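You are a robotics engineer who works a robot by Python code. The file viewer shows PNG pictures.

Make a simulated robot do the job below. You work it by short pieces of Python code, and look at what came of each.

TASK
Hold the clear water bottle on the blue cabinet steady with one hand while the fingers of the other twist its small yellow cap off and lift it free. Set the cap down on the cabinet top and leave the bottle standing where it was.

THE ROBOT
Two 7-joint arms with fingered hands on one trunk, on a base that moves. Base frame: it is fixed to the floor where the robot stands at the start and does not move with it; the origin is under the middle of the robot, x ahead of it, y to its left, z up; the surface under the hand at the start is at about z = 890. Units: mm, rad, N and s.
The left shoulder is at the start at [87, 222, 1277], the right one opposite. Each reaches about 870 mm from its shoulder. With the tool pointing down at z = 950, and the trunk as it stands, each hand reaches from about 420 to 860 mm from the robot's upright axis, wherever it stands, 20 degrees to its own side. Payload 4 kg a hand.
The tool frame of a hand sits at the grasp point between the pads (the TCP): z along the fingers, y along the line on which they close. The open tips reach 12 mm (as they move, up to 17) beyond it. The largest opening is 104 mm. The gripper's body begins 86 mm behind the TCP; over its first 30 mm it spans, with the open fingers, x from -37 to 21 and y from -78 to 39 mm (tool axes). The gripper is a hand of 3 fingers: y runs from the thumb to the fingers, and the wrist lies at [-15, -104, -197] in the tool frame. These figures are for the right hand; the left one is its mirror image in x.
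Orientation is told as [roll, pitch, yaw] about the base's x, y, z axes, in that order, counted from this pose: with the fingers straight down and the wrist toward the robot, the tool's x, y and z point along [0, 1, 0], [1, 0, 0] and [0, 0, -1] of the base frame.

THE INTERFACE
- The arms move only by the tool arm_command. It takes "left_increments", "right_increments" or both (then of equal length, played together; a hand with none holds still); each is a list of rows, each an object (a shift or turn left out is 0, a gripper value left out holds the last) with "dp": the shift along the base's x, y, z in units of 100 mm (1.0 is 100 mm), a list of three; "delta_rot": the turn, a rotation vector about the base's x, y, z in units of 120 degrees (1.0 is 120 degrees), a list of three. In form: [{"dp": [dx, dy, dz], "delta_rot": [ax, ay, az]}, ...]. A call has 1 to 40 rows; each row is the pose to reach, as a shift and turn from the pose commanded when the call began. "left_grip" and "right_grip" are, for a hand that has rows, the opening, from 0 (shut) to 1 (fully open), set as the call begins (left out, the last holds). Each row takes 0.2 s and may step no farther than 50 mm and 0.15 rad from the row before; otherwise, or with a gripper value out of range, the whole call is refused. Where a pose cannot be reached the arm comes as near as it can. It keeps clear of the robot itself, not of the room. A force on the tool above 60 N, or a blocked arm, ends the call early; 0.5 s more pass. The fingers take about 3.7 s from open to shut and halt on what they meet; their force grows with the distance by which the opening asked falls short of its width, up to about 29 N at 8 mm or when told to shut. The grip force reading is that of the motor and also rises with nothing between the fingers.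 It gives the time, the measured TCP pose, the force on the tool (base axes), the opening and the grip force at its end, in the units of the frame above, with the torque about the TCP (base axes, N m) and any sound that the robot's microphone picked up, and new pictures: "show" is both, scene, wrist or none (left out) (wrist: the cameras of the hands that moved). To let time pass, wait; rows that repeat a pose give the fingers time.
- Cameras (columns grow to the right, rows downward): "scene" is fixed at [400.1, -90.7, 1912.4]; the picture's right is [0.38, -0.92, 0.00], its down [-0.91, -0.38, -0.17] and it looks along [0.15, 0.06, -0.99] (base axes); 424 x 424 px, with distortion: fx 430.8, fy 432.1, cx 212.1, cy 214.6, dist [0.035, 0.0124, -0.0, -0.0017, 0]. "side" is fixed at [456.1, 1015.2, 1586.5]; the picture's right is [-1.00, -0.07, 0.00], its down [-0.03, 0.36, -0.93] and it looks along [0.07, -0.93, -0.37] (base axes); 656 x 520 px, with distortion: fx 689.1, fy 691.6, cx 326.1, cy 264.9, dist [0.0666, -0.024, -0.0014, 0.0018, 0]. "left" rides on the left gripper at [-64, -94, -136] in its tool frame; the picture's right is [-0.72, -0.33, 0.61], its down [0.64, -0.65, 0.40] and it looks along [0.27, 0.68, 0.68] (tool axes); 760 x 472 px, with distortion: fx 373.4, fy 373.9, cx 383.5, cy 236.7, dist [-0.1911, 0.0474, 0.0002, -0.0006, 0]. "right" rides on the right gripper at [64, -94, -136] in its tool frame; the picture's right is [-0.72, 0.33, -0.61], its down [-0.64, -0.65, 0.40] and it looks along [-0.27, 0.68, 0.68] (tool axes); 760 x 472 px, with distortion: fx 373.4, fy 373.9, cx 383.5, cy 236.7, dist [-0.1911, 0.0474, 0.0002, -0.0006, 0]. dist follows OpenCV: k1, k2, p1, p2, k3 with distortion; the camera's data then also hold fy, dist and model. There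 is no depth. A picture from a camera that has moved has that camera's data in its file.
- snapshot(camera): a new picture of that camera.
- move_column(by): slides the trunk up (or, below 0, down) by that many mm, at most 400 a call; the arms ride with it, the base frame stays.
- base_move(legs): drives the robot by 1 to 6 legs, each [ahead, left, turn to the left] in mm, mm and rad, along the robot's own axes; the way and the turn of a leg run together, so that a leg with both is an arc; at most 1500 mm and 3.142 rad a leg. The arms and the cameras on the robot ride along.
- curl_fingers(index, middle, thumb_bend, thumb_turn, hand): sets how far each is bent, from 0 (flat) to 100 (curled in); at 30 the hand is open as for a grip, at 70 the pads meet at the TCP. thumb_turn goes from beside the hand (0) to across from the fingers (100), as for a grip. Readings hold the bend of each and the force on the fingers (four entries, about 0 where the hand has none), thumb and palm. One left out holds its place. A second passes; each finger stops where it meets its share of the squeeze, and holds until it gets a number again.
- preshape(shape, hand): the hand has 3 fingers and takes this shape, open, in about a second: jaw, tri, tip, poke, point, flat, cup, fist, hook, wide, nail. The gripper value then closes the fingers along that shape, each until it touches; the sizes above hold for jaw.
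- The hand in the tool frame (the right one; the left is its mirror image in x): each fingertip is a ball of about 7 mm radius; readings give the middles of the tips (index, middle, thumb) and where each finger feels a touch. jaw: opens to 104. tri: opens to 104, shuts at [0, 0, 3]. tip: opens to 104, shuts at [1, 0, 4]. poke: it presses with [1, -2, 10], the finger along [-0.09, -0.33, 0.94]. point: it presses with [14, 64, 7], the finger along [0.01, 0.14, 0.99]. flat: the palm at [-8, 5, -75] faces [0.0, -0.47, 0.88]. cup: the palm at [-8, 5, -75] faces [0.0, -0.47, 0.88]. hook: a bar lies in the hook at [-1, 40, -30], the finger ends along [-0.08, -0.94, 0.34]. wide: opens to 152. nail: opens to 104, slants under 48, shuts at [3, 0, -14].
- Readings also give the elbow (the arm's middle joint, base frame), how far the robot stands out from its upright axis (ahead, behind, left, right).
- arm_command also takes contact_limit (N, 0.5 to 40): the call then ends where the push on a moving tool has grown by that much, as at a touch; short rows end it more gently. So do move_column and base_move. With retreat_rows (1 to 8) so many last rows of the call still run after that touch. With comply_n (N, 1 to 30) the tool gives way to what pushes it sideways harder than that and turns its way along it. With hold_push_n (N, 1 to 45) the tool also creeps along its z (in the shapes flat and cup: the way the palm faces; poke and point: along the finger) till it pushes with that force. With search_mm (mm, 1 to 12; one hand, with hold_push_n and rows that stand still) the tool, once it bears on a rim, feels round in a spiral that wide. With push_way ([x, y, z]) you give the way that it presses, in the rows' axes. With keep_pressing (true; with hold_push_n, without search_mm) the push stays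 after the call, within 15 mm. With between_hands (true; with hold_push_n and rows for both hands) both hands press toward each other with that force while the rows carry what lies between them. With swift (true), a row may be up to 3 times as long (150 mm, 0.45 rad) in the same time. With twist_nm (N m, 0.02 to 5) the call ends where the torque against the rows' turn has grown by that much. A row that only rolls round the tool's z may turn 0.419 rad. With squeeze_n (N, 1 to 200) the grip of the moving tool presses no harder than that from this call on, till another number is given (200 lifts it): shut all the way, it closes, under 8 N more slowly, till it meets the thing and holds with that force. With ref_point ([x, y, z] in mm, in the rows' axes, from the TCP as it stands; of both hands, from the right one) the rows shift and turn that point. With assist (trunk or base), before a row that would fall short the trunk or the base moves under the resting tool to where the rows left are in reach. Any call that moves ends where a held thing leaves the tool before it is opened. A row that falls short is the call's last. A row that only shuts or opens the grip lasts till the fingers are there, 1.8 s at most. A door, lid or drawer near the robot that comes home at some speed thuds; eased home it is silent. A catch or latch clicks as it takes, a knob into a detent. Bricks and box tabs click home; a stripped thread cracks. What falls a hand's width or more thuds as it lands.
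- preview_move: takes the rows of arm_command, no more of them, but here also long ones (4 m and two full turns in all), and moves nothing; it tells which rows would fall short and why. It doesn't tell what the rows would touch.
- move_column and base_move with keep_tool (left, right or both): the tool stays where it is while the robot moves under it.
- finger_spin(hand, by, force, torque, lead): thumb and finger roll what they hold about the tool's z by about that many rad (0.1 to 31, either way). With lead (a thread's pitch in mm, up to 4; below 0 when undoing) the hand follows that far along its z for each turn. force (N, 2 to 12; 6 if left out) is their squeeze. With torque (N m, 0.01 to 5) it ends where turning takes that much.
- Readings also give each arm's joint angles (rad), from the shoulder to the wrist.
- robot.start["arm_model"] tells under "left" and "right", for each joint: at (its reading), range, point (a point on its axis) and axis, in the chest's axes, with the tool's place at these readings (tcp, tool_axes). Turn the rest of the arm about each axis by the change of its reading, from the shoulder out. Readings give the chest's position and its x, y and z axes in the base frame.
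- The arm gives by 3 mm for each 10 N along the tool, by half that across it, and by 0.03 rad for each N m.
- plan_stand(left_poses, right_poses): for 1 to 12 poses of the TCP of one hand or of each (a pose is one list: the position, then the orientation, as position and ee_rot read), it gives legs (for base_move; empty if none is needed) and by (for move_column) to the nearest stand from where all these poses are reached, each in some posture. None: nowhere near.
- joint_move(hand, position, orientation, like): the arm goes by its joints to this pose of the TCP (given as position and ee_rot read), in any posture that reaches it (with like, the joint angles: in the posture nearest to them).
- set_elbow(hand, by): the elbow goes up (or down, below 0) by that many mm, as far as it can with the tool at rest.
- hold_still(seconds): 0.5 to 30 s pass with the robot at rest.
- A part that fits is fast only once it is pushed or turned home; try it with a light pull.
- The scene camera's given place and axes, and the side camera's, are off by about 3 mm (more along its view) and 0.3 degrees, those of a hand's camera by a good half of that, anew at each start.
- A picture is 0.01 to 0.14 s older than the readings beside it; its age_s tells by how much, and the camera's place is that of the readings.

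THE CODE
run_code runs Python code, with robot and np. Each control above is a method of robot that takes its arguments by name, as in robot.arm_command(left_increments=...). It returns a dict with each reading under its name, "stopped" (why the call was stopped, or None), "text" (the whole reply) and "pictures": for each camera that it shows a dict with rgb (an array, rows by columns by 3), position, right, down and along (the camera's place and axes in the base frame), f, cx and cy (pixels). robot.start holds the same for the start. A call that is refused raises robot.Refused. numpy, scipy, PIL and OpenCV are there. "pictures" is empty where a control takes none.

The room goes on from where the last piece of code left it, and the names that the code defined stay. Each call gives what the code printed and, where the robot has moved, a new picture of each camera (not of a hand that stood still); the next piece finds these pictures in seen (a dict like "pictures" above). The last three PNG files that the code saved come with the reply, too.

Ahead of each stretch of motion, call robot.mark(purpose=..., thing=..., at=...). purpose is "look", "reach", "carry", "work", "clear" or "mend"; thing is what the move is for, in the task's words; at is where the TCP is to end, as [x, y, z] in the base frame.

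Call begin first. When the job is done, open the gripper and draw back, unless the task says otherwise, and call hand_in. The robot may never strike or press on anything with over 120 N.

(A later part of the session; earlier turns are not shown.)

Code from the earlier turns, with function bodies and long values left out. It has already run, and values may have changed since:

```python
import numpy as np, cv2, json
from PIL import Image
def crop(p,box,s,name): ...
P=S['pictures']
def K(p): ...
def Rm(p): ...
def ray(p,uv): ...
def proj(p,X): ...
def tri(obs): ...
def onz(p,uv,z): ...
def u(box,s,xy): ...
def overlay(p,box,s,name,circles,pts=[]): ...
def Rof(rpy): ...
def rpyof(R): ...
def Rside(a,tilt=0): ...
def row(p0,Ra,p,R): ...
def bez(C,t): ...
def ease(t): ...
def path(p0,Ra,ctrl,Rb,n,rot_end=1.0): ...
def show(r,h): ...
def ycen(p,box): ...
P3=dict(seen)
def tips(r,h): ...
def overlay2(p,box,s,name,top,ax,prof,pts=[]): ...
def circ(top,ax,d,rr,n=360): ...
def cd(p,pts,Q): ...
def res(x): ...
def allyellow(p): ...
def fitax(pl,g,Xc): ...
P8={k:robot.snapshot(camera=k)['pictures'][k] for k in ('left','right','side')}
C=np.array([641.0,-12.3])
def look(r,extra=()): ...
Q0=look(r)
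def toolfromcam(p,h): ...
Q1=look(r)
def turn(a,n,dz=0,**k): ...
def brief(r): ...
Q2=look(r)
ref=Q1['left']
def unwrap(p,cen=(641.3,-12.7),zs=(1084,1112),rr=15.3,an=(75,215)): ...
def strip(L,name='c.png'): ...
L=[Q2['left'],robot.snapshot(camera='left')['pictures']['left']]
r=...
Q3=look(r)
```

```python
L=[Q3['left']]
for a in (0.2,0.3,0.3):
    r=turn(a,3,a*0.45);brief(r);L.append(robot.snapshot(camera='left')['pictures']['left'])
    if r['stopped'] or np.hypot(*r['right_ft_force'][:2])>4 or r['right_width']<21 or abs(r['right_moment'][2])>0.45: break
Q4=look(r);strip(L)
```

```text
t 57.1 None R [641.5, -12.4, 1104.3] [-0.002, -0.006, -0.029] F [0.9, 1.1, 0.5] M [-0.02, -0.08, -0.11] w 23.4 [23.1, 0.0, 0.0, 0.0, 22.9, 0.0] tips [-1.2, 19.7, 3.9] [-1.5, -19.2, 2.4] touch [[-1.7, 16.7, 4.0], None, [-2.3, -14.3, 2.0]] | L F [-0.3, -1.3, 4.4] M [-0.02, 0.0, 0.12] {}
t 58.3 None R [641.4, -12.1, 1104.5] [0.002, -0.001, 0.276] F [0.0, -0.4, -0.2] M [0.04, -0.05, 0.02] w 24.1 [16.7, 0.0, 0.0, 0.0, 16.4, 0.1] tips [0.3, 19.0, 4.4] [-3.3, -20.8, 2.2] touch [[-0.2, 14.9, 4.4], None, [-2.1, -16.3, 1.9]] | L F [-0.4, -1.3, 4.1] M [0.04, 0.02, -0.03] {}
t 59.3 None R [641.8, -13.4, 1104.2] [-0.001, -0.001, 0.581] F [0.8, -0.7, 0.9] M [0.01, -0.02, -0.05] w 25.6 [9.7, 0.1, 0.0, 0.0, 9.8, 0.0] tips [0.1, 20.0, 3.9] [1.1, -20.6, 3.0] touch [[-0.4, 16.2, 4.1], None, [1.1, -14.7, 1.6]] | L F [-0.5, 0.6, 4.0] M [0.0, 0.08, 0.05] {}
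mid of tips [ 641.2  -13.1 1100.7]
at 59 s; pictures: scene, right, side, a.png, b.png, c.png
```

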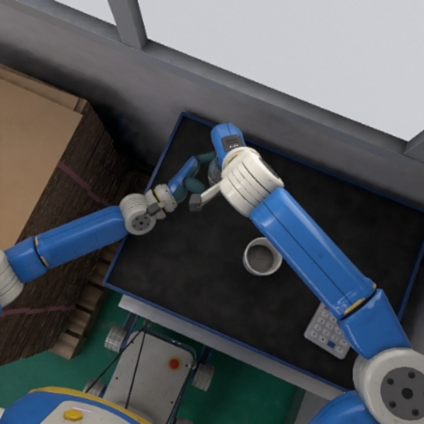

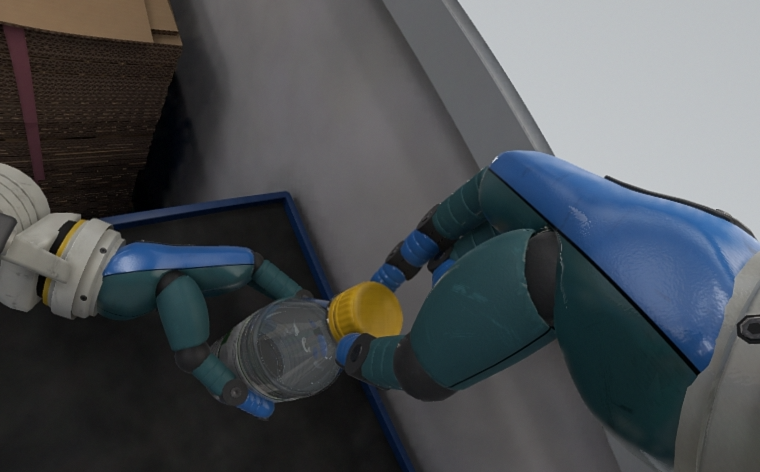

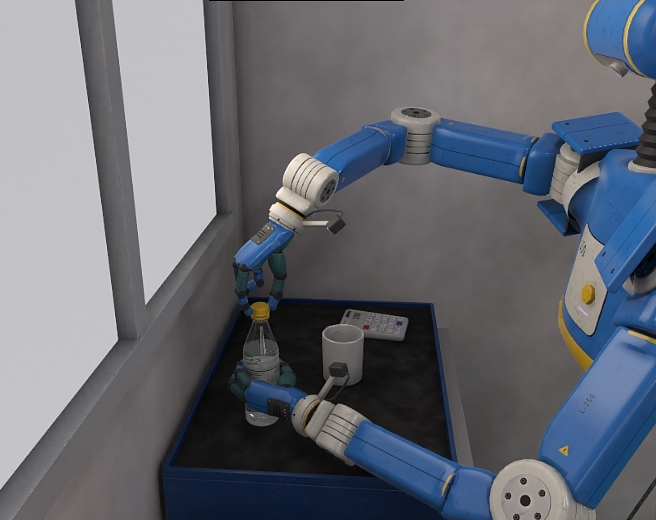

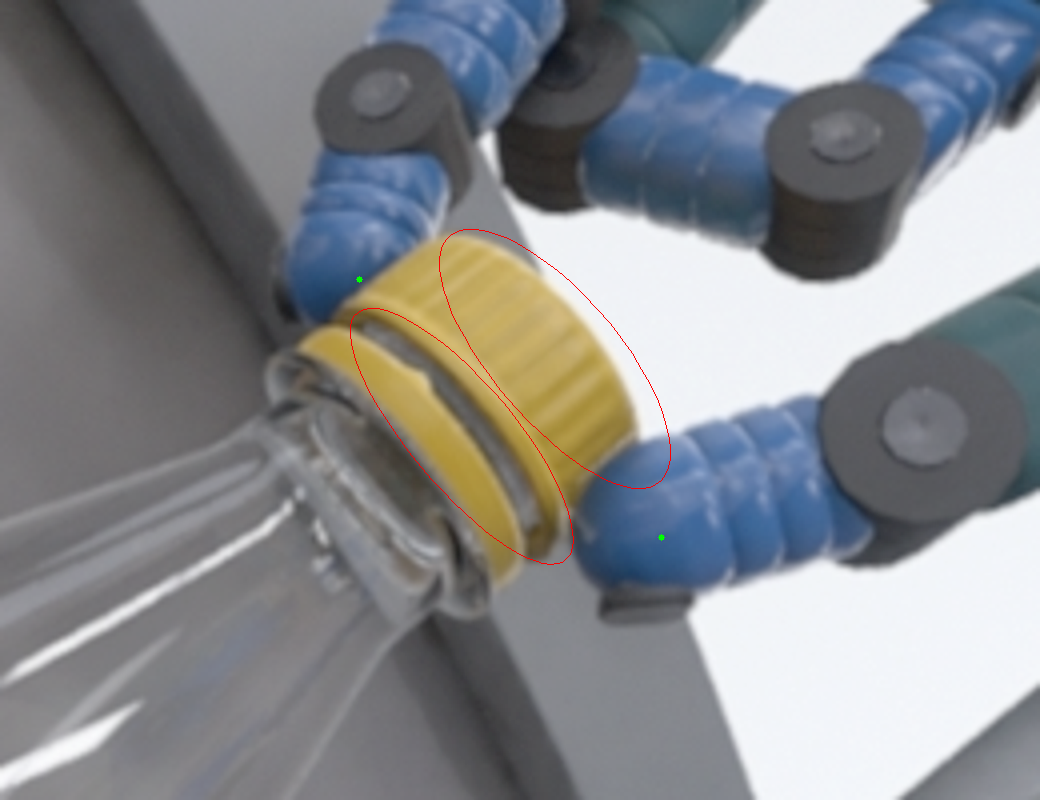

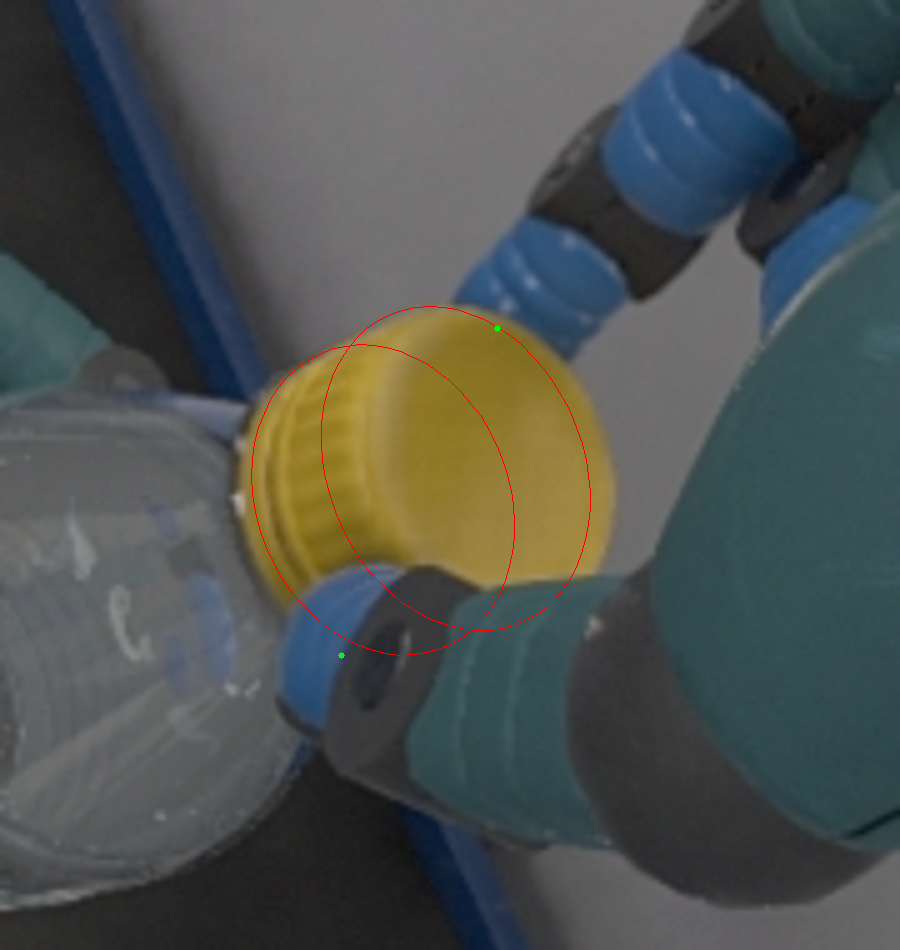

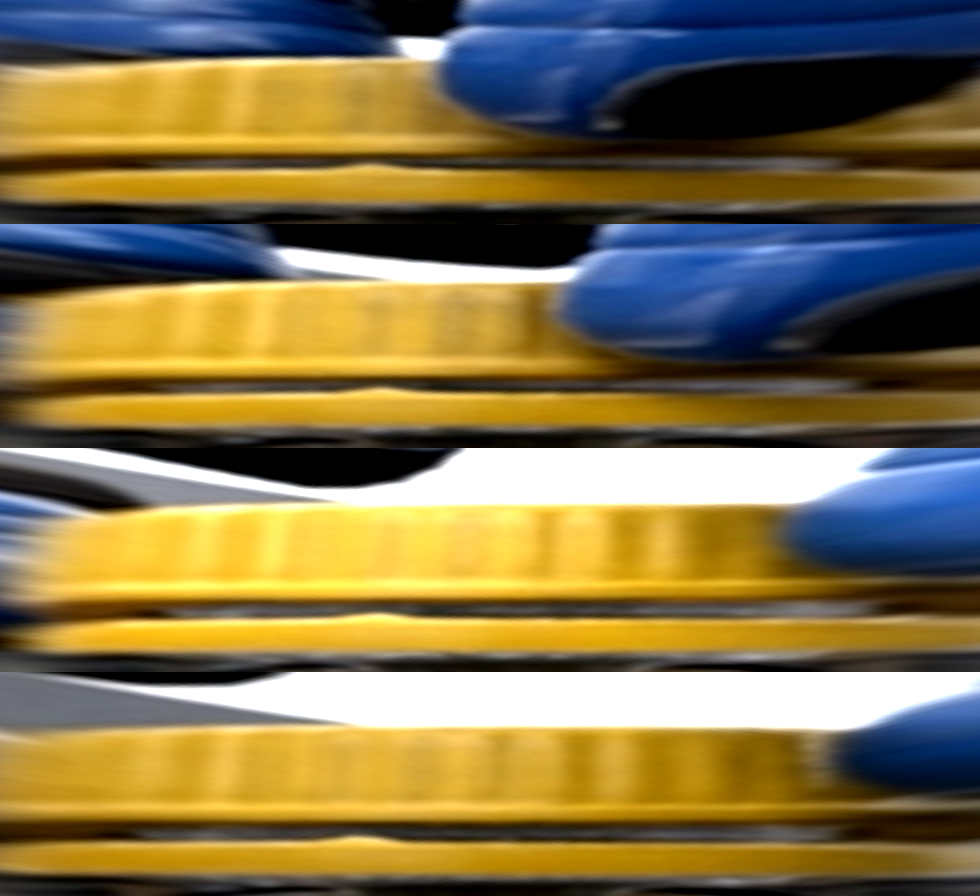

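```python
robot.mark(purpose='work',thing='small yellow cap',at=[C[0],C[1],1109])
r=robot.finger_spin(hand='right',by=-1.6,force=6,lead=-3);show(r,'right');show(r,'left')
Q5=look(r);strip([Q4['left'],Q5['left']])
```

```text
t 75.9 stopped None
   right_position [641.8, -13.6, 1104.4]
   right_ee_rot [0.002, -0.003, 0.059]
   right_ft_force [-0.5, 0.4, -0.7]
   right_mean force [0.13, -0.15, 0.07]
   right_moment [0.02, 0.02, -0.01]
   right_width 39.4
   right_finger_force 0.1
   right_shape tip
   right_bend [55.0, 94.0, 53.0, 100.0]
   right_finger forces [0.0, 0.0, 0.1, 0.0, 0.1, 0.0]
   right_fingertips [[0.5, 25.9, 3.5], [-8.1, -4.0, -48.9], [-0.6, -27.3, 2.0]]
   right_joint angles [1.628, 0.749, -1.449, 1.637, -2.03, 1.201, -1.84]
   right_elbow [392.3, -319.4, 1343.1]
   fingers rolled -1.606
   strokes 2
t 75.9 stopped None
   left_position [644.8, -29.8, 985.0]
   left_ee_rot [-1.609, 0.011, 0.267]
   left_ft_force [-0.4, -0.4, 3.7]
   left_mean force [-0.29, 0.22, 4.3]
   left_still pressing with 8
   left_moment [0.03, 0.12, 0.0]
   left_width 44.4
   left_finger_force 26.5
   left_shape jaw
   left_bend [52.0, 52.0, 54.0, 100.0]
   left_finger forces [19.7, 7.6, 0.0, 0.0, 24.4, 0.1]
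   left_fingertips [[-6.2, 30.9, 3.0], [11.3, 31.2, 3.0], [-1.1, -26.1, 1.9]]
   left_touch [[-4.9, 26.8, 2.0], [10.9, 27.1, 0.4], [-0.7, -26.5, -7.3]]
   left_joint angles [0.489, 0.468, -0.808, 1.445, 1.381, 0.164, 0.901]
   left_elbow [249.3, 335.9, 1021.8]
   fingers rolled -1.606
   strokes 2
mid of tips [ 641.1  -13.7 1101.6]
at 76 s; pictures: scene, right, side, a.png, b.png, c.png
```

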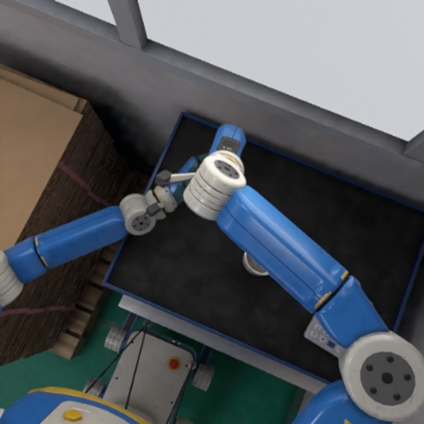

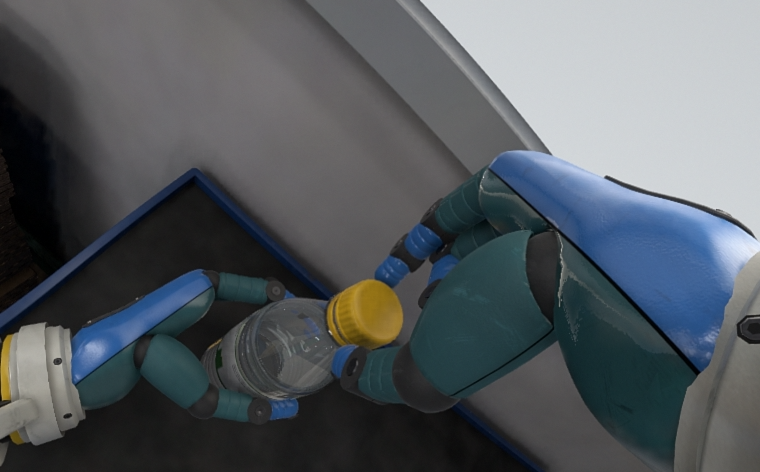

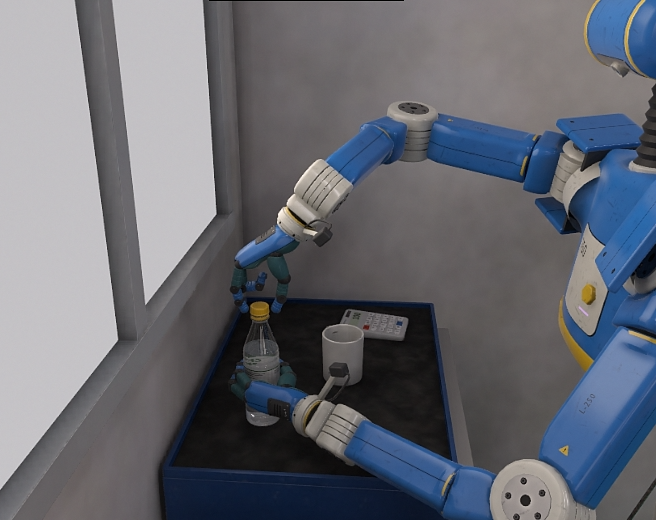

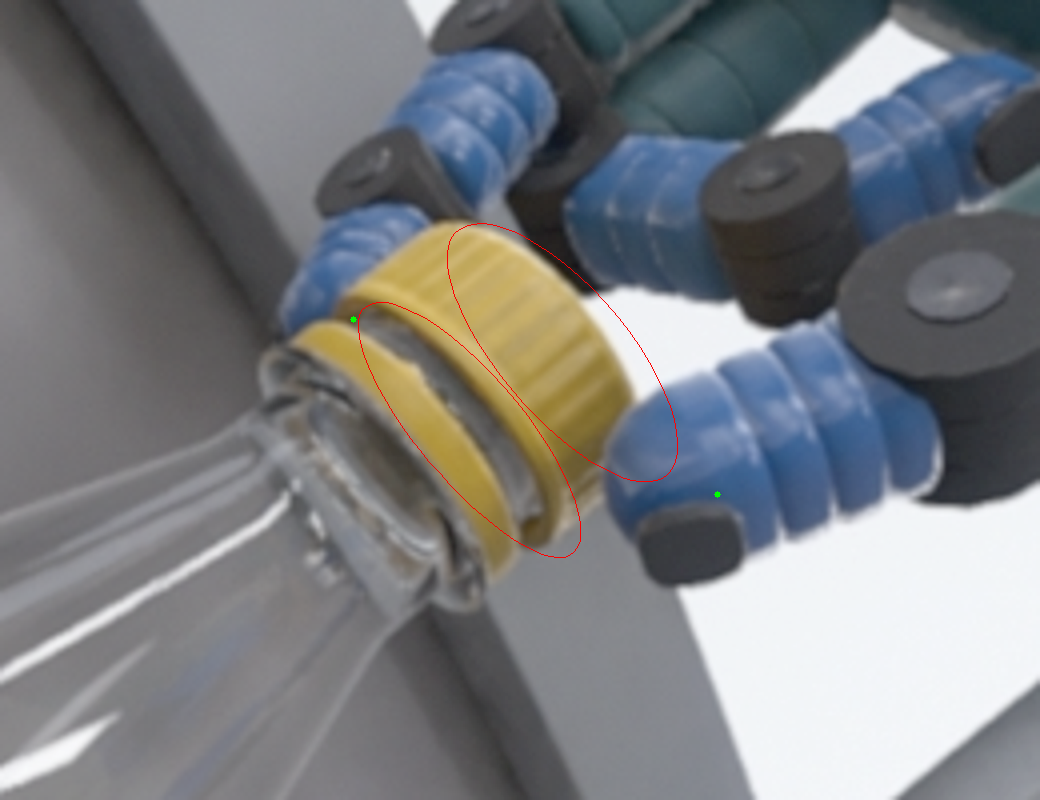

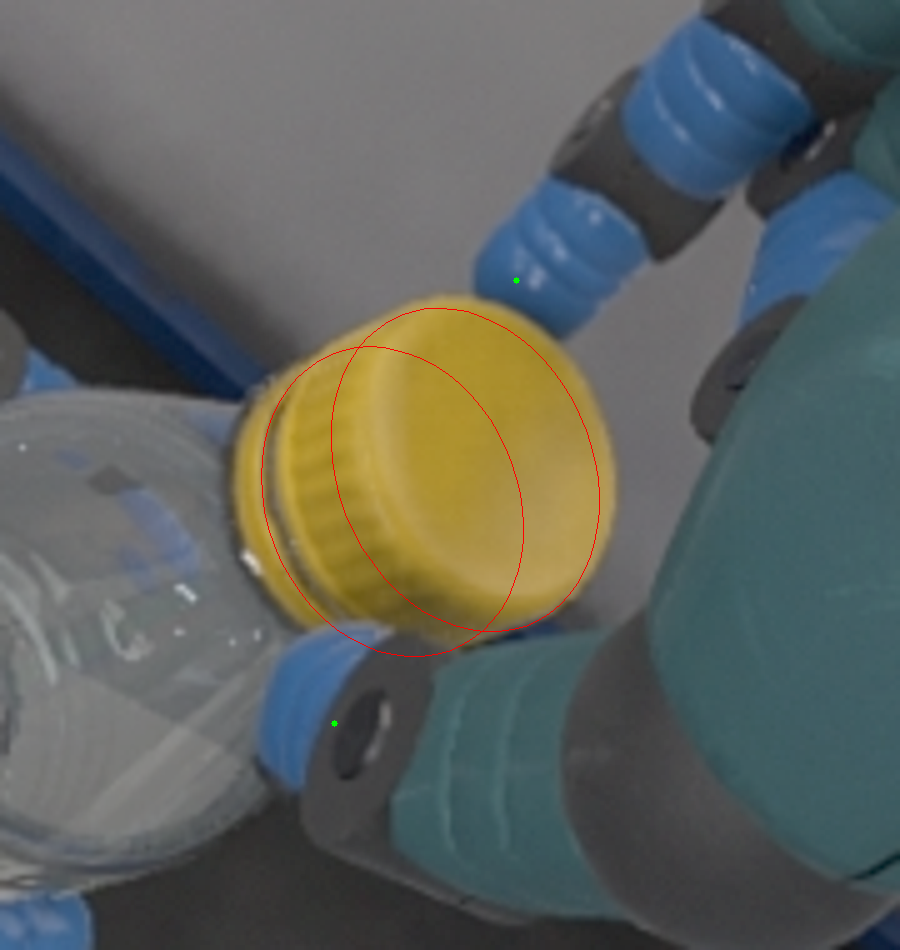

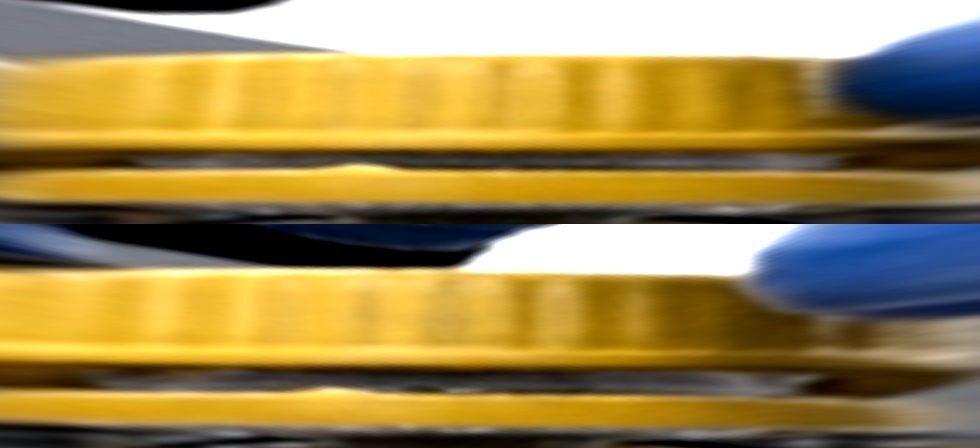

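```python
r=robot.finger_spin(hand='right',by=-4.3,force=6,lead=-3.2);show(r,'right');print(r['left_ft_force'],r['left_position'],r['left_width'])
Q6=look(r);strip([Q4['left'],Q5['left'],Q6['left']])
```

```text
t 93.5 stopped it has come off its thread and is still held
   right_position [642.6, -12.9, 1112.0]
   right_ee_rot [-0.002, -0.004, 0.403]
   right_ft_force [0.9, 0.2, -0.1]
   right_moment [-0.04, -0.01, 0.01]
   right_width 27.5
   right_finger_force 6.2
   right_shape tip
   right_bend [60.0, 100.0, 59.0, 100.0]
   right_finger forces [5.6, 0.1, 0.1, 0.0, 4.9, 0.0]
   right_fingertips [[0.0, 18.8, 3.5], [-7.4, -2.3, -57.4], [0.1, -22.0, 3.9]]
   right_touch [[0.5, 14.8, 3.9], None, [0.1, -16.3, 3.5]]
   right_joint angles [1.607, 0.822, -1.433, 1.634, -1.899, 0.993, -2.248]
   right_elbow [383.1, -340.8, 1339.4]
   fingers rolled -2.443
   strokes 2
[-0.3, -0.2, 4.4] [645.1, -29.7, 985.2] 44.0
mid of tips [ 641.1  -13.5 1108.3]
at 93 s; pictures: scene, right, side, a.png, b.png, c.png
```

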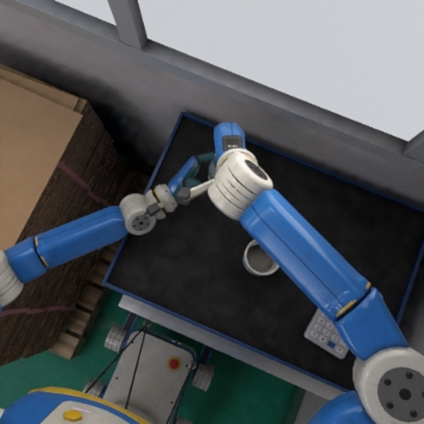

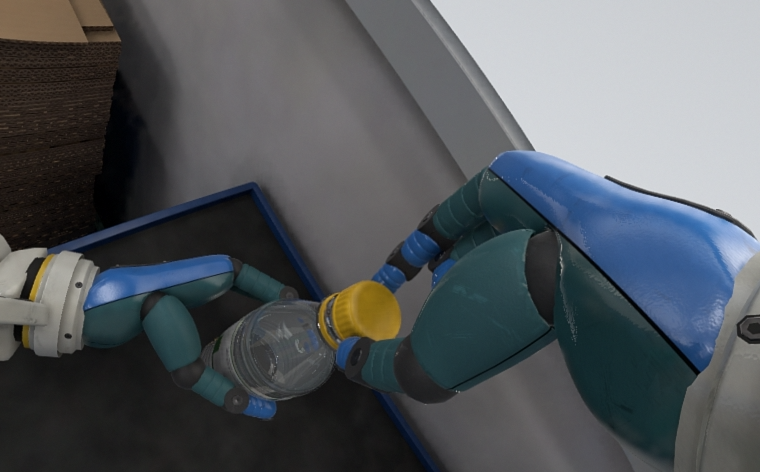

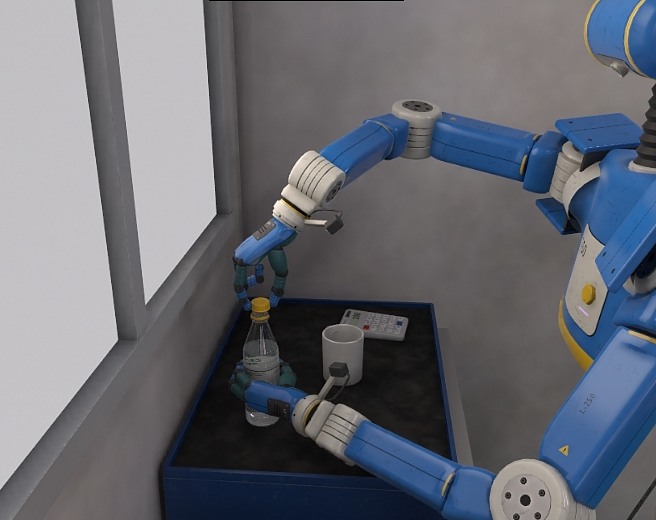

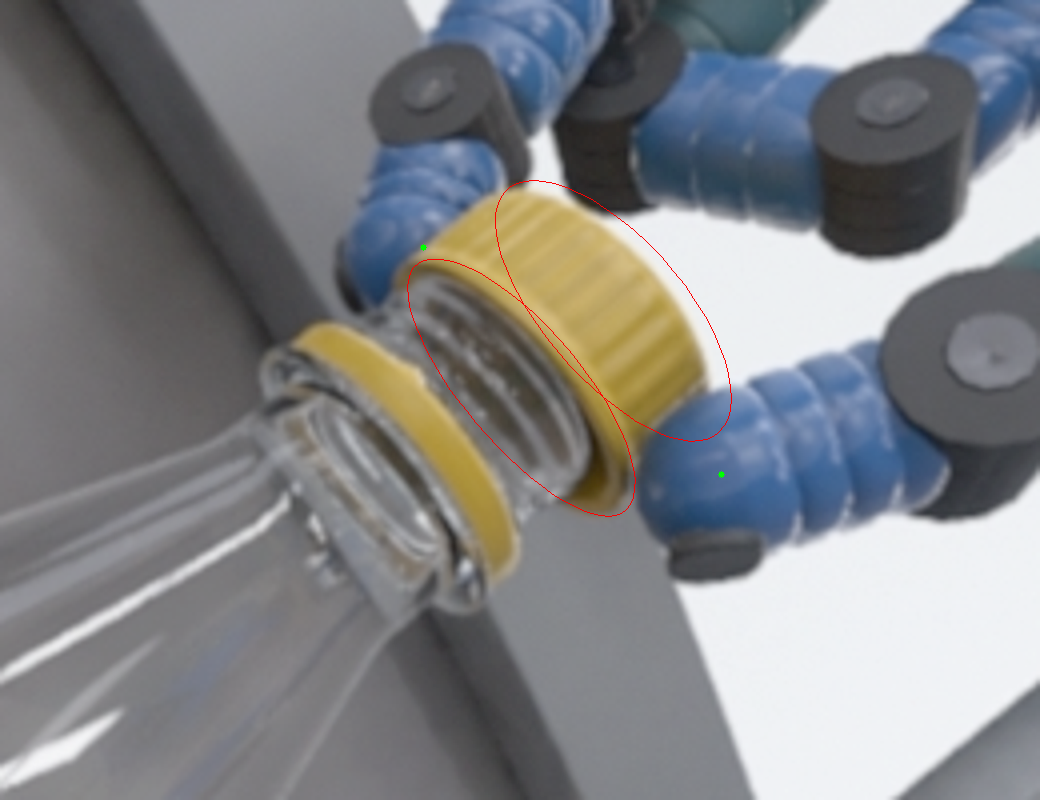

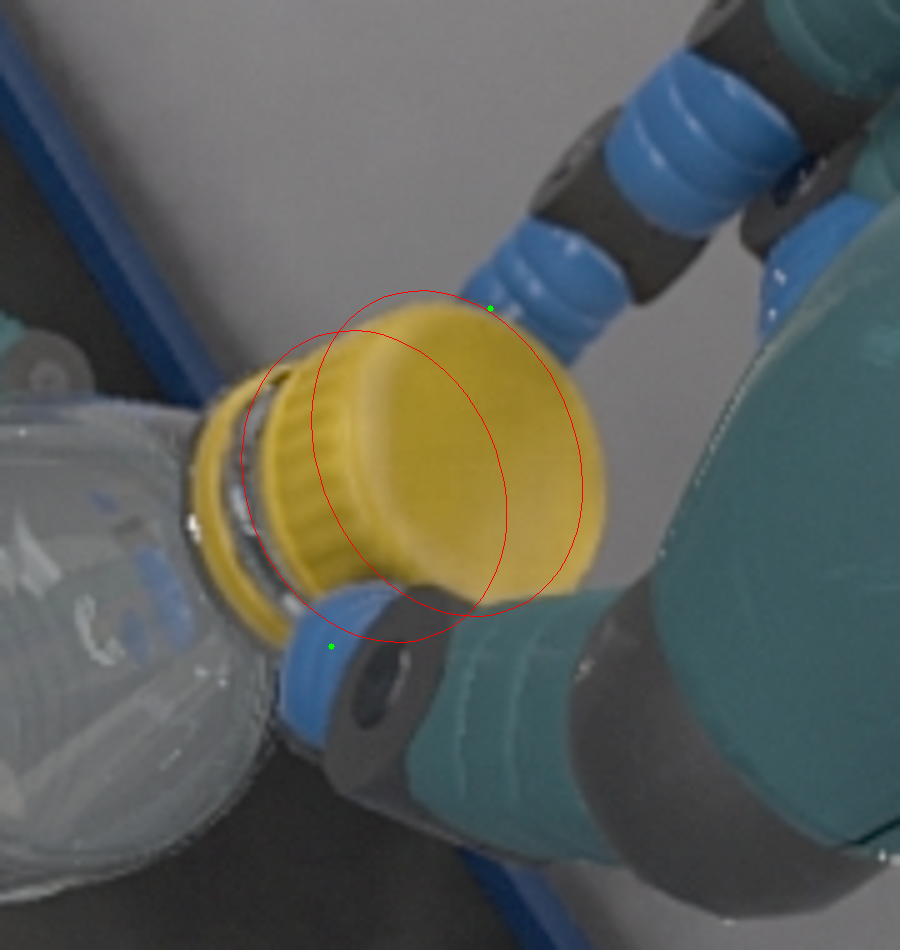

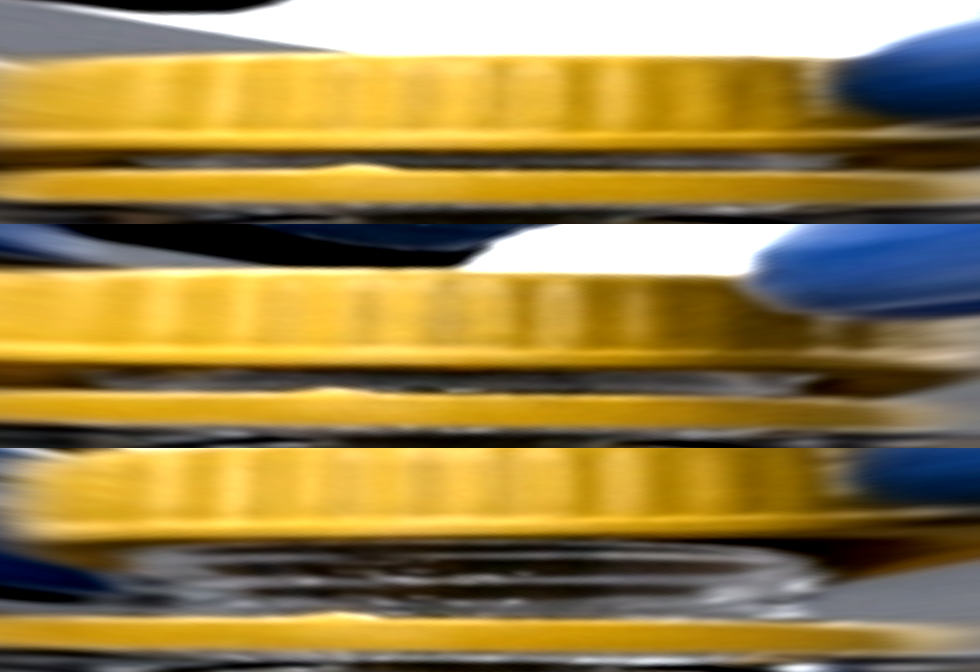

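```python
p=np.array(r['right_position']);Ra=Rof(r['right_ee_rot'])
D=np.array([660,-135,913.])
rows=[row(p,Ra,p+[0,0,dz],Ra) for dz in (2,6,12,20)]
p1=p+[0,0,20]
Cc=[p1,p1+[0,0,40],[D[0],D[1]-10,1190],[D[0],D[1],1080],D]
T_=np.linspace(0,1,400);Q_=np.array([bez(Cc,t) for t in T_]);s_=np.r_[0,np.cumsum(np.linalg.norm(np.diff(Q_,axis=0),axis=1))]
v=np.array([11,14,17,21,25,28,30,30,30,29,27,24,20,15,10,6,2.]);ss=np.cumsum(v)/v.sum()*s_[-1]
pts=[bez(Cc,np.interp(x,s_,T_)) for x in ss];print(np.round(pts))
rows+=[row(p,Ra,q,Ra) for q in pts]
pv=robot.preview_move(right_increments=rows);print(pv['text'])
if 'every row is in reach' in pv['text']:
    robot.mark(purpose='carry',thing='small yellow cap',at=[D[0],D[1],900])
    r=robot.arm_command(right_increments=rows);show(r,'right');show(r,'left')
    Q7={k:robot.snapshot(camera=k)['pictures'][k] for k in ('left','right','side')}
    crop(Q7['left'],(0,0,760,472),1,'a.png');crop(Q7['right'],(280,220,460,410),4,'b.png')
```

```text
[[ 643.  -16. 1142.]
 [ 644.  -27. 1151.]
 [ 647.  -42. 1157.]
 [ 649.  -63. 1158.]
 [ 653.  -86. 1149.]
 [ 655. -106. 1130.]
 [ 657. -120. 1104.]
 [ 659. -128. 1075.]
 [ 659. -132. 1045.]
 [ 660. -134. 1017.]
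 [ 660. -135.  990.]
 [ 660. -135.  966.]
 [ 660. -135.  946.]
 [ 660. -135.  931.]
 [ 660. -135.  921.]
 [ 660. -135.  915.]
 [ 660. -135.  913.]]
every row is in reach
right fingertips at the last pose, as now bent (base frame): [[677.0, -129.0, 908.0], [660.0, -145.0, 970.0], [640.0, -145.0, 909.0]]
t 98.1 stopped None
   right_position [659.4, -136.7, 912.3]
   right_ee_rot [-0.002, -0.004, 0.403]
   right_ft_force [-0.4, 0.4, -0.8]
   right_moment [0.03, 0.0, 0.02]
   right_width 20.8
   right_finger_force 24.0
   right_shape tip
   right_bend [61.0, 100.0, 59.0, 100.0]
   right_finger forces [24.0, 0.0, 0.1, 0.0, 23.9, 0.0]
   right_fingertips [[0.3, 18.1, 3.7], [-7.4, -2.3, -57.4], [1.3, -20.9, 3.1]]
   right_touch [[0.3, 13.9, 3.8], None, [1.4, -17.3, 3.3]]
   right_joint angles [1.225, 0.899, -1.524, 1.511, -2.147, 0.634, -2.349]
   right_elbow [356.1, -397.2, 1237.7]
   right joints allow a turn about the tool's z of [2.269, -0.175]
t 98.1 stopped None
   left_position [645.3, -30.1, 985.1]
   left_ee_rot [-1.609, 0.013, 0.267]
   left_ft_force [-0.4, 0.1, 3.8]
   left_still pressing with 8
   left_moment [0.01, 0.09, 0.01]
   left_width 44.0
   left_finger_force 27.3
   left_shape jaw
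   left_bend [52.0, 52.0, 54.0, 100.0]
   left_finger forces [20.2, 7.4, 0.0, 0.1, 24.5, 0.0]
   left_fingertips [[-6.2, 30.9, 3.0], [11.3, 31.2, 3.0], [-1.8, -25.5, 2.0]]
   left_touch [[-7.0, 26.9, 2.1], [10.0, 27.8, 2.6], [-0.7, -26.2, -6.5]]
   left_joint angles [0.49, 0.469, -0.806, 1.445, 1.381, 0.162, 0.902]
   left_elbow [246.8, 334.6, 1023.1]
at 98 s; pictures: scene, right, side, a.png, b.png
```

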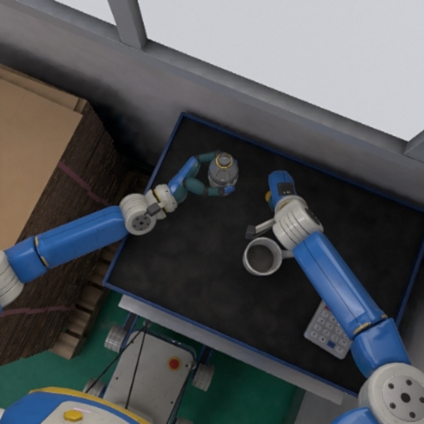

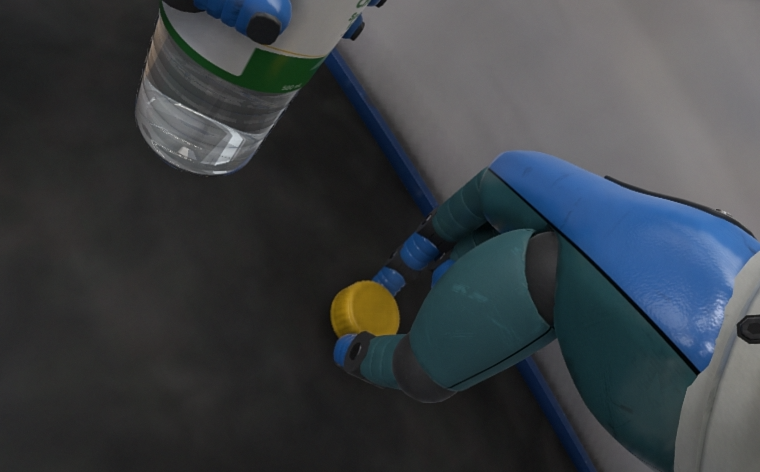

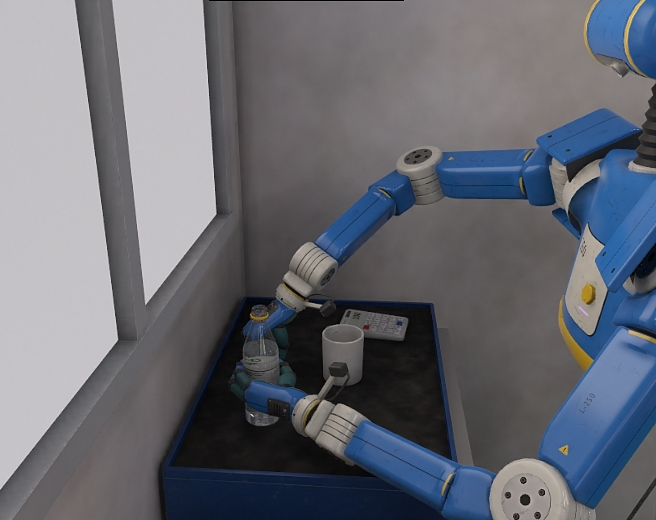

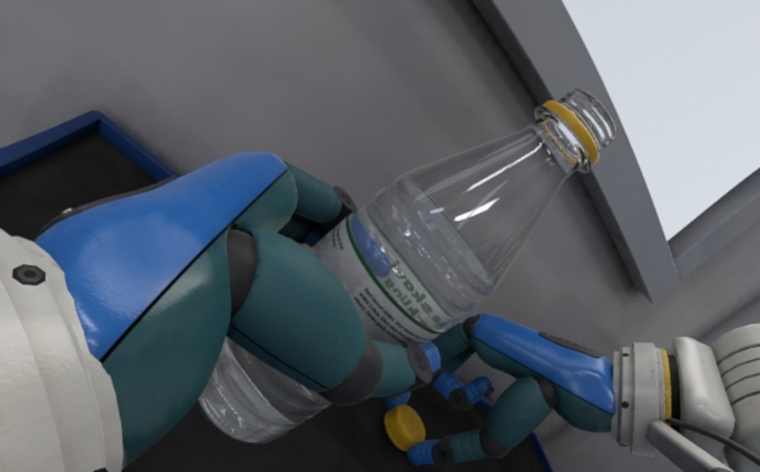

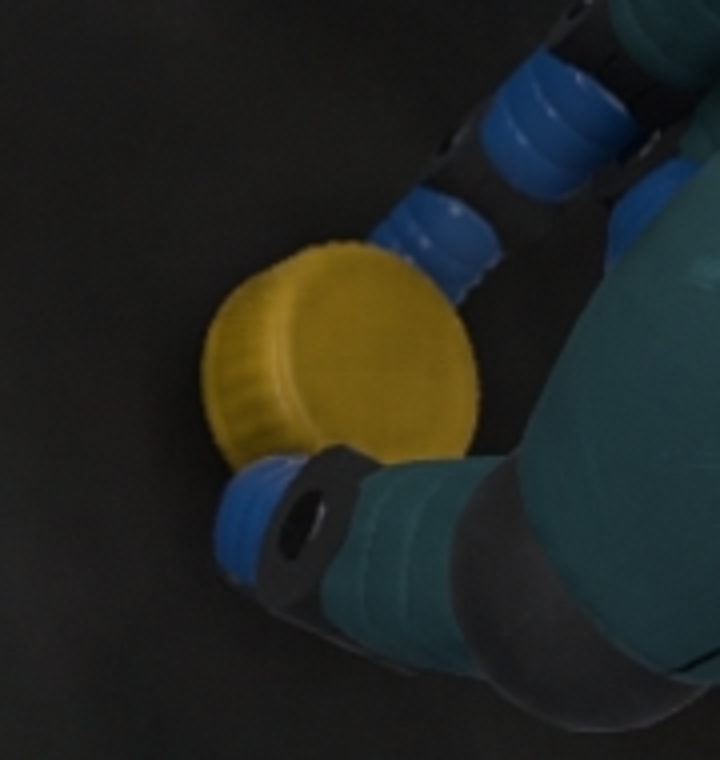

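```python
rows=[{'dp':[0,0,-d/100]} for d in (3,6,8,9.5,11,12.5,14,15.5,17,18.5,20)]
r=robot.arm_command(right_increments=rows,right_grip=0.0,squeeze_n=8,contact_limit=2.5);show(r,'right')
Q8={k:robot.snapshot(camera=k)['pictures'][k] for k in ('left','right')}
crop(Q8['left'],(340,352,520,472),5,'a.png');crop(Q8['right'],(280,220,460,410),4,'b.png')
```

```text
t 99.9 stopped stopped in row 7 (right hand): the force on the tool changed by as much as was asked; the commanded pose now lies on the row's line, as far along as the tool got
   right_position [660.0, -135.6, 902.4]
   right_ee_rot [-0.002, -0.004, 0.403]
   right_ft_force [-0.3, 0.3, 0.2]
   right_moment [0.0, -0.04, -0.01]
   right_width 24.6
   right_finger_force 7.7
   right_shape tip
   right_bend [61.0, 100.0, 59.0, 100.0]
   right_finger forces [8.8, 0.1, 0.0, 0.0, 8.6, 0.0]
   right_fingertips [[0.3, 18.1, 3.7], [-7.4, -2.3, -57.4], [0.1, -21.8, 2.9]]
   right_touch [[-0.1, 14.6, 4.2], None, [0.0, -16.8, 3.5]]
   right_joint angles [1.211, 0.883, -1.527, 1.492, -2.162, 0.621, -2.346]
   right_elbow [355.3, -397.0, 1231.3]
   right joints allow a turn about the tool's z of [2.269, -0.175]
   stopped in row 7 (right hand) the force on the tool changed by as much as was asked; the commanded pose now lies on the row's line, as far along as the tool got
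at 100 s; pictures: scene, right, side, a.png, b.png
```

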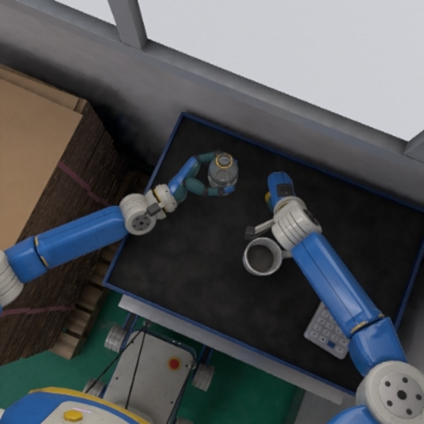

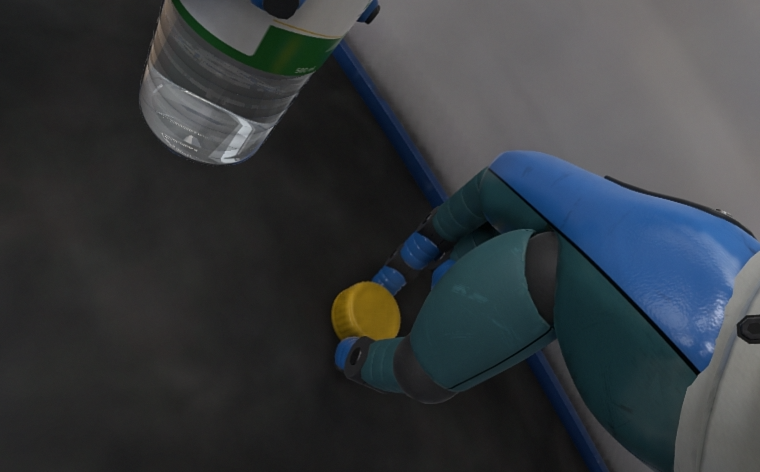

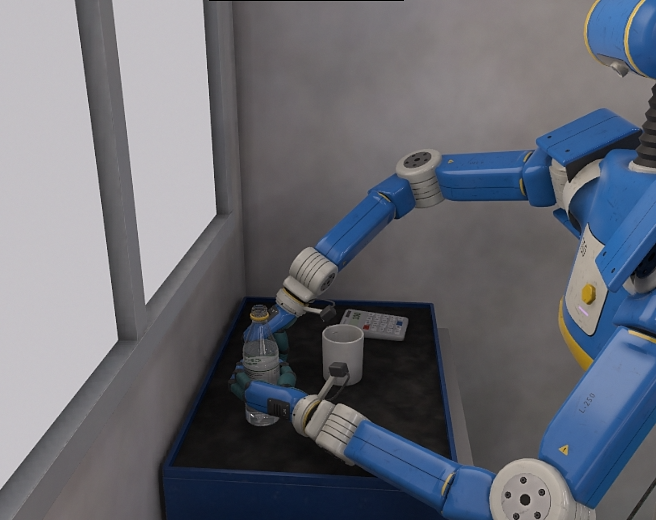

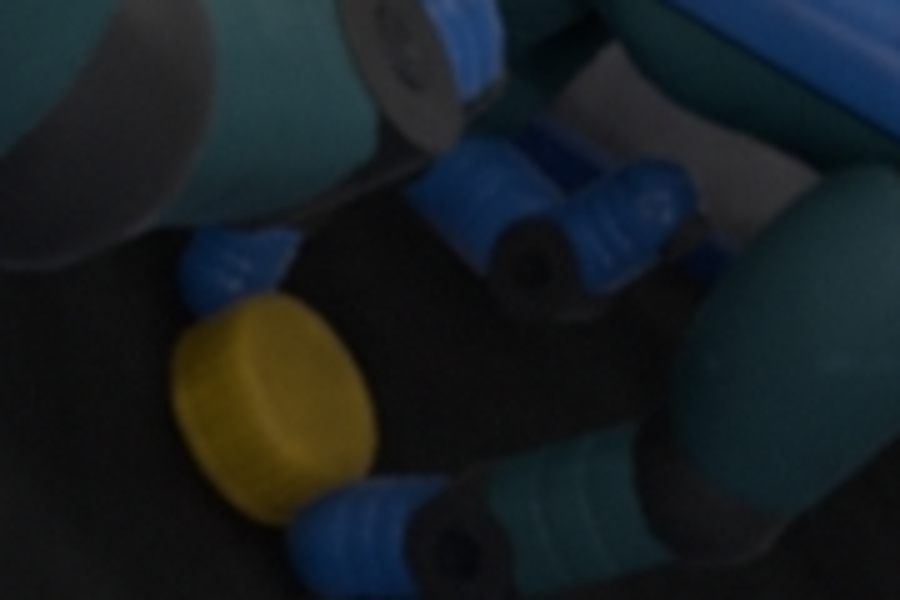

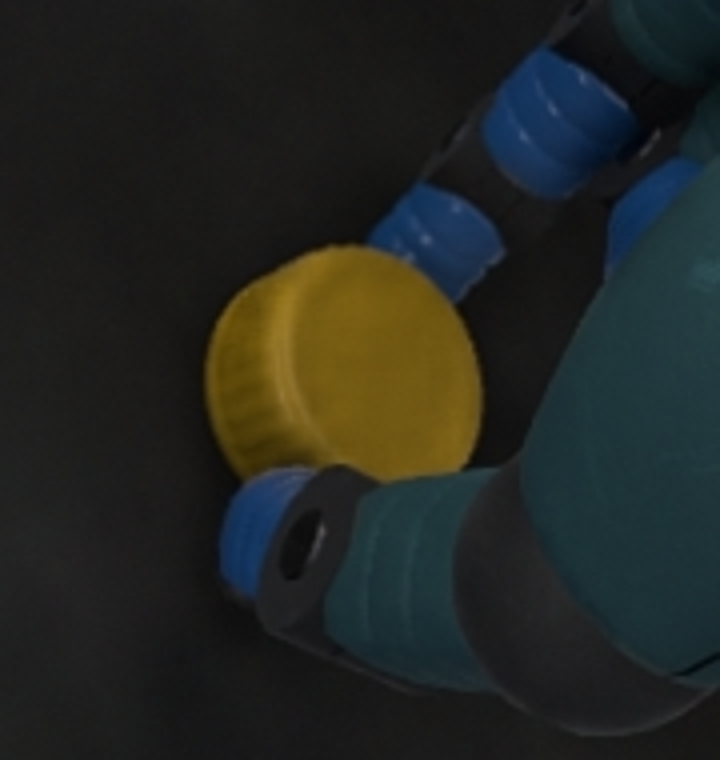

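```python
p=np.array(r['right_position']);Ra=Rof(r['right_ee_rot'])
E=np.array([620,-220,1120.])
robot.mark(purpose='clear',thing='small yellow cap',at=E.tolist())
r=robot.arm_command(right_increments=[{}],right_grip=0.44);brief(r)
rows=path(p,Ra,[p+[0,0,150],E],Ra,12)
r=robot.arm_command(right_increments=rows);brief(r)
p=np.array(r['left_position']);Ra=Rof(r['left_ee_rot'])
EL=p-150*Ra[:,2]+[0,0,50]
robot.mark(purpose='clear',thing='clear water bottle',at=EL.tolist())
r=robot.arm_command(left_increments=[{}],left_grip=1.0);show(r,'left')
```

```text
t 101.3 None R [660.0, -135.5, 902.3] [-0.002, -0.004, 0.403] F [-0.5, -0.1, 0.3] M [-0.03, 0.05, -0.01] w 47.9 [0.1, 0.0, 0.1, 0.0, 0.6, 0.1] tips [-0.5, 31.1, 3.7] [-0.3, -31.3, 3.5] touch [None, None, [4.2, -34.5, 11.3]] | L F [0.1, -0.8, 4.9] M [0.06, 0.11, 0.01] {}
max step 30.5 0.0
t 104.6 None R [621.1, -219.6, 1119.1] [-0.002, -0.004, 0.403] F [0.0, -0.5, 0.8] M [0.0, 0.03, 0.01] w 47.3 [0.0, 0.1, 0.1, 0.0, 0.0, 0.0] tips [-0.5, 31.1, 3.7] [-0.3, -31.3, 3.5] touch None | L F [0.1, -0.3, 3.2] M [0.01, 0.11, 0.03] {}
t 106.8 stopped None
   left_position [645.4, -29.3, 983.2]
   left_ee_rot [-1.607, 0.011, 0.267]
   left_ft_force [-0.2, 0.2, 0.2]
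   left_mean force [0.03, 0.25, 0.97]
   left_moment [0.0, -0.03, 0.03]
   left_width 103.2
   left_finger_force 0.1
   left_shape jaw
   left_bend [31.0, 30.0, 30.0, 97.0]
   left_finger forces [0.1, 0.0, 0.0, 0.0, 0.0, 0.0]
   left_fingertips [[-5.8, 57.7, 2.5], [10.7, 59.1, 3.8], [0.1, -59.6, 2.6]]
   left_joint angles [0.496, 0.478, -0.82, 1.442, 1.372, 0.175, 0.922]
   left_elbow [248.4, 339.2, 1019.7]
   left joints allow a turn about the tool's z of [1.222, 0.0]
at 107 s; pictures: scene, right, left, side
```

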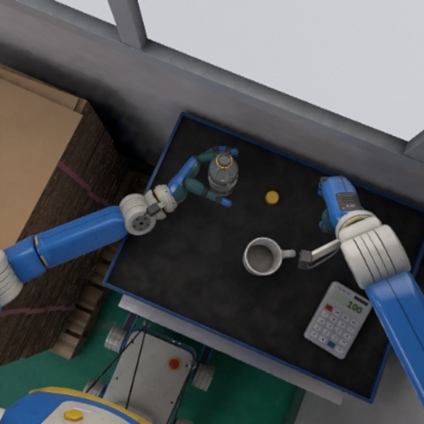

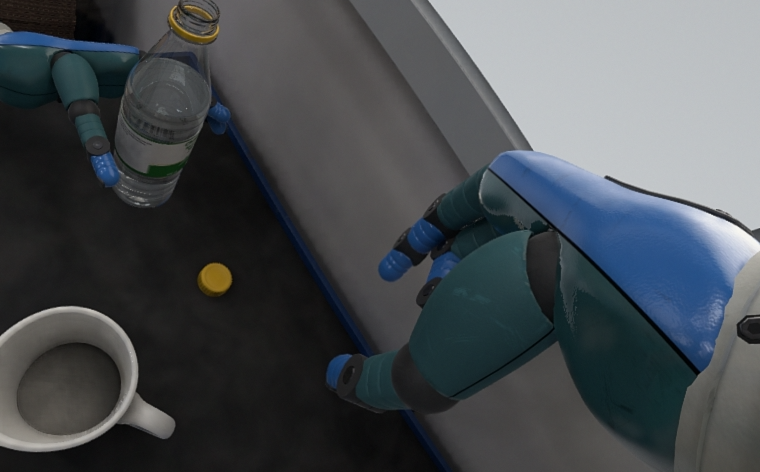

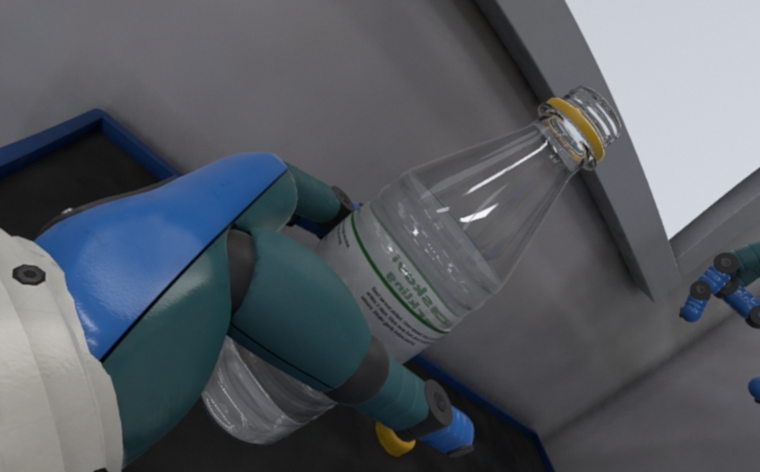

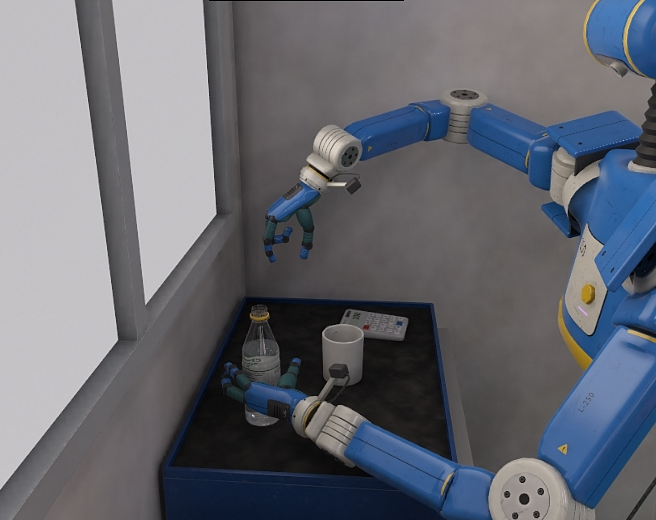

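```python
cb=tri([(seen['scene'],(83,114)),(P3['right'],(136,61))]);print('cardboard top corner',cb)
EL=p-140*Ra[:,2]+[0,0,90]
rows=path(p,Ra,[p-110*Ra[:,2]+[0,0,25],EL],Ra,11)
pv=robot.preview_move(left_increments=rows);print(pv['text'])
if 'every row is in reach' in pv['text'] and cb[0][2]<900:
    robot.mark(purpose='clear',thing='clear water bottle',at=EL.tolist())
    r=robot.arm_command(left_increments=rows);show(r,'left')
F={k:robot.snapshot(camera=k)['pictures'][k] for k in ('scene','side')}
for k,b,s,n in [('scene',(190,135,380,370),3,'a.png'),('side',(225,290,420,440),3,'b.png')]:
    im=np.hstack([q[k]['rgb'][b[1]:b[3],b[0]:b[2]] for q in (P,F)]);Image.fromarray(cv2.resize(im,None,fx=s,fy=s,interpolation=cv2.INTER_CUBIC)).save(n)
```

```text
cardboard top corner (array([673.85861499, 342.58843518, 935.13575369]), [array([ 5. , -4.8]), array([-15.8,  -2.8])])
max step 23.1 0.0
every row is in reach
left fingertips at the last pose, as now bent (base frame): [[665.0, 118.0, 1072.0], [666.0, 116.0, 1055.0], [551.0, 87.0, 1068.0]]
at 107 s; pictures: scene, side, a.png, b.png
```

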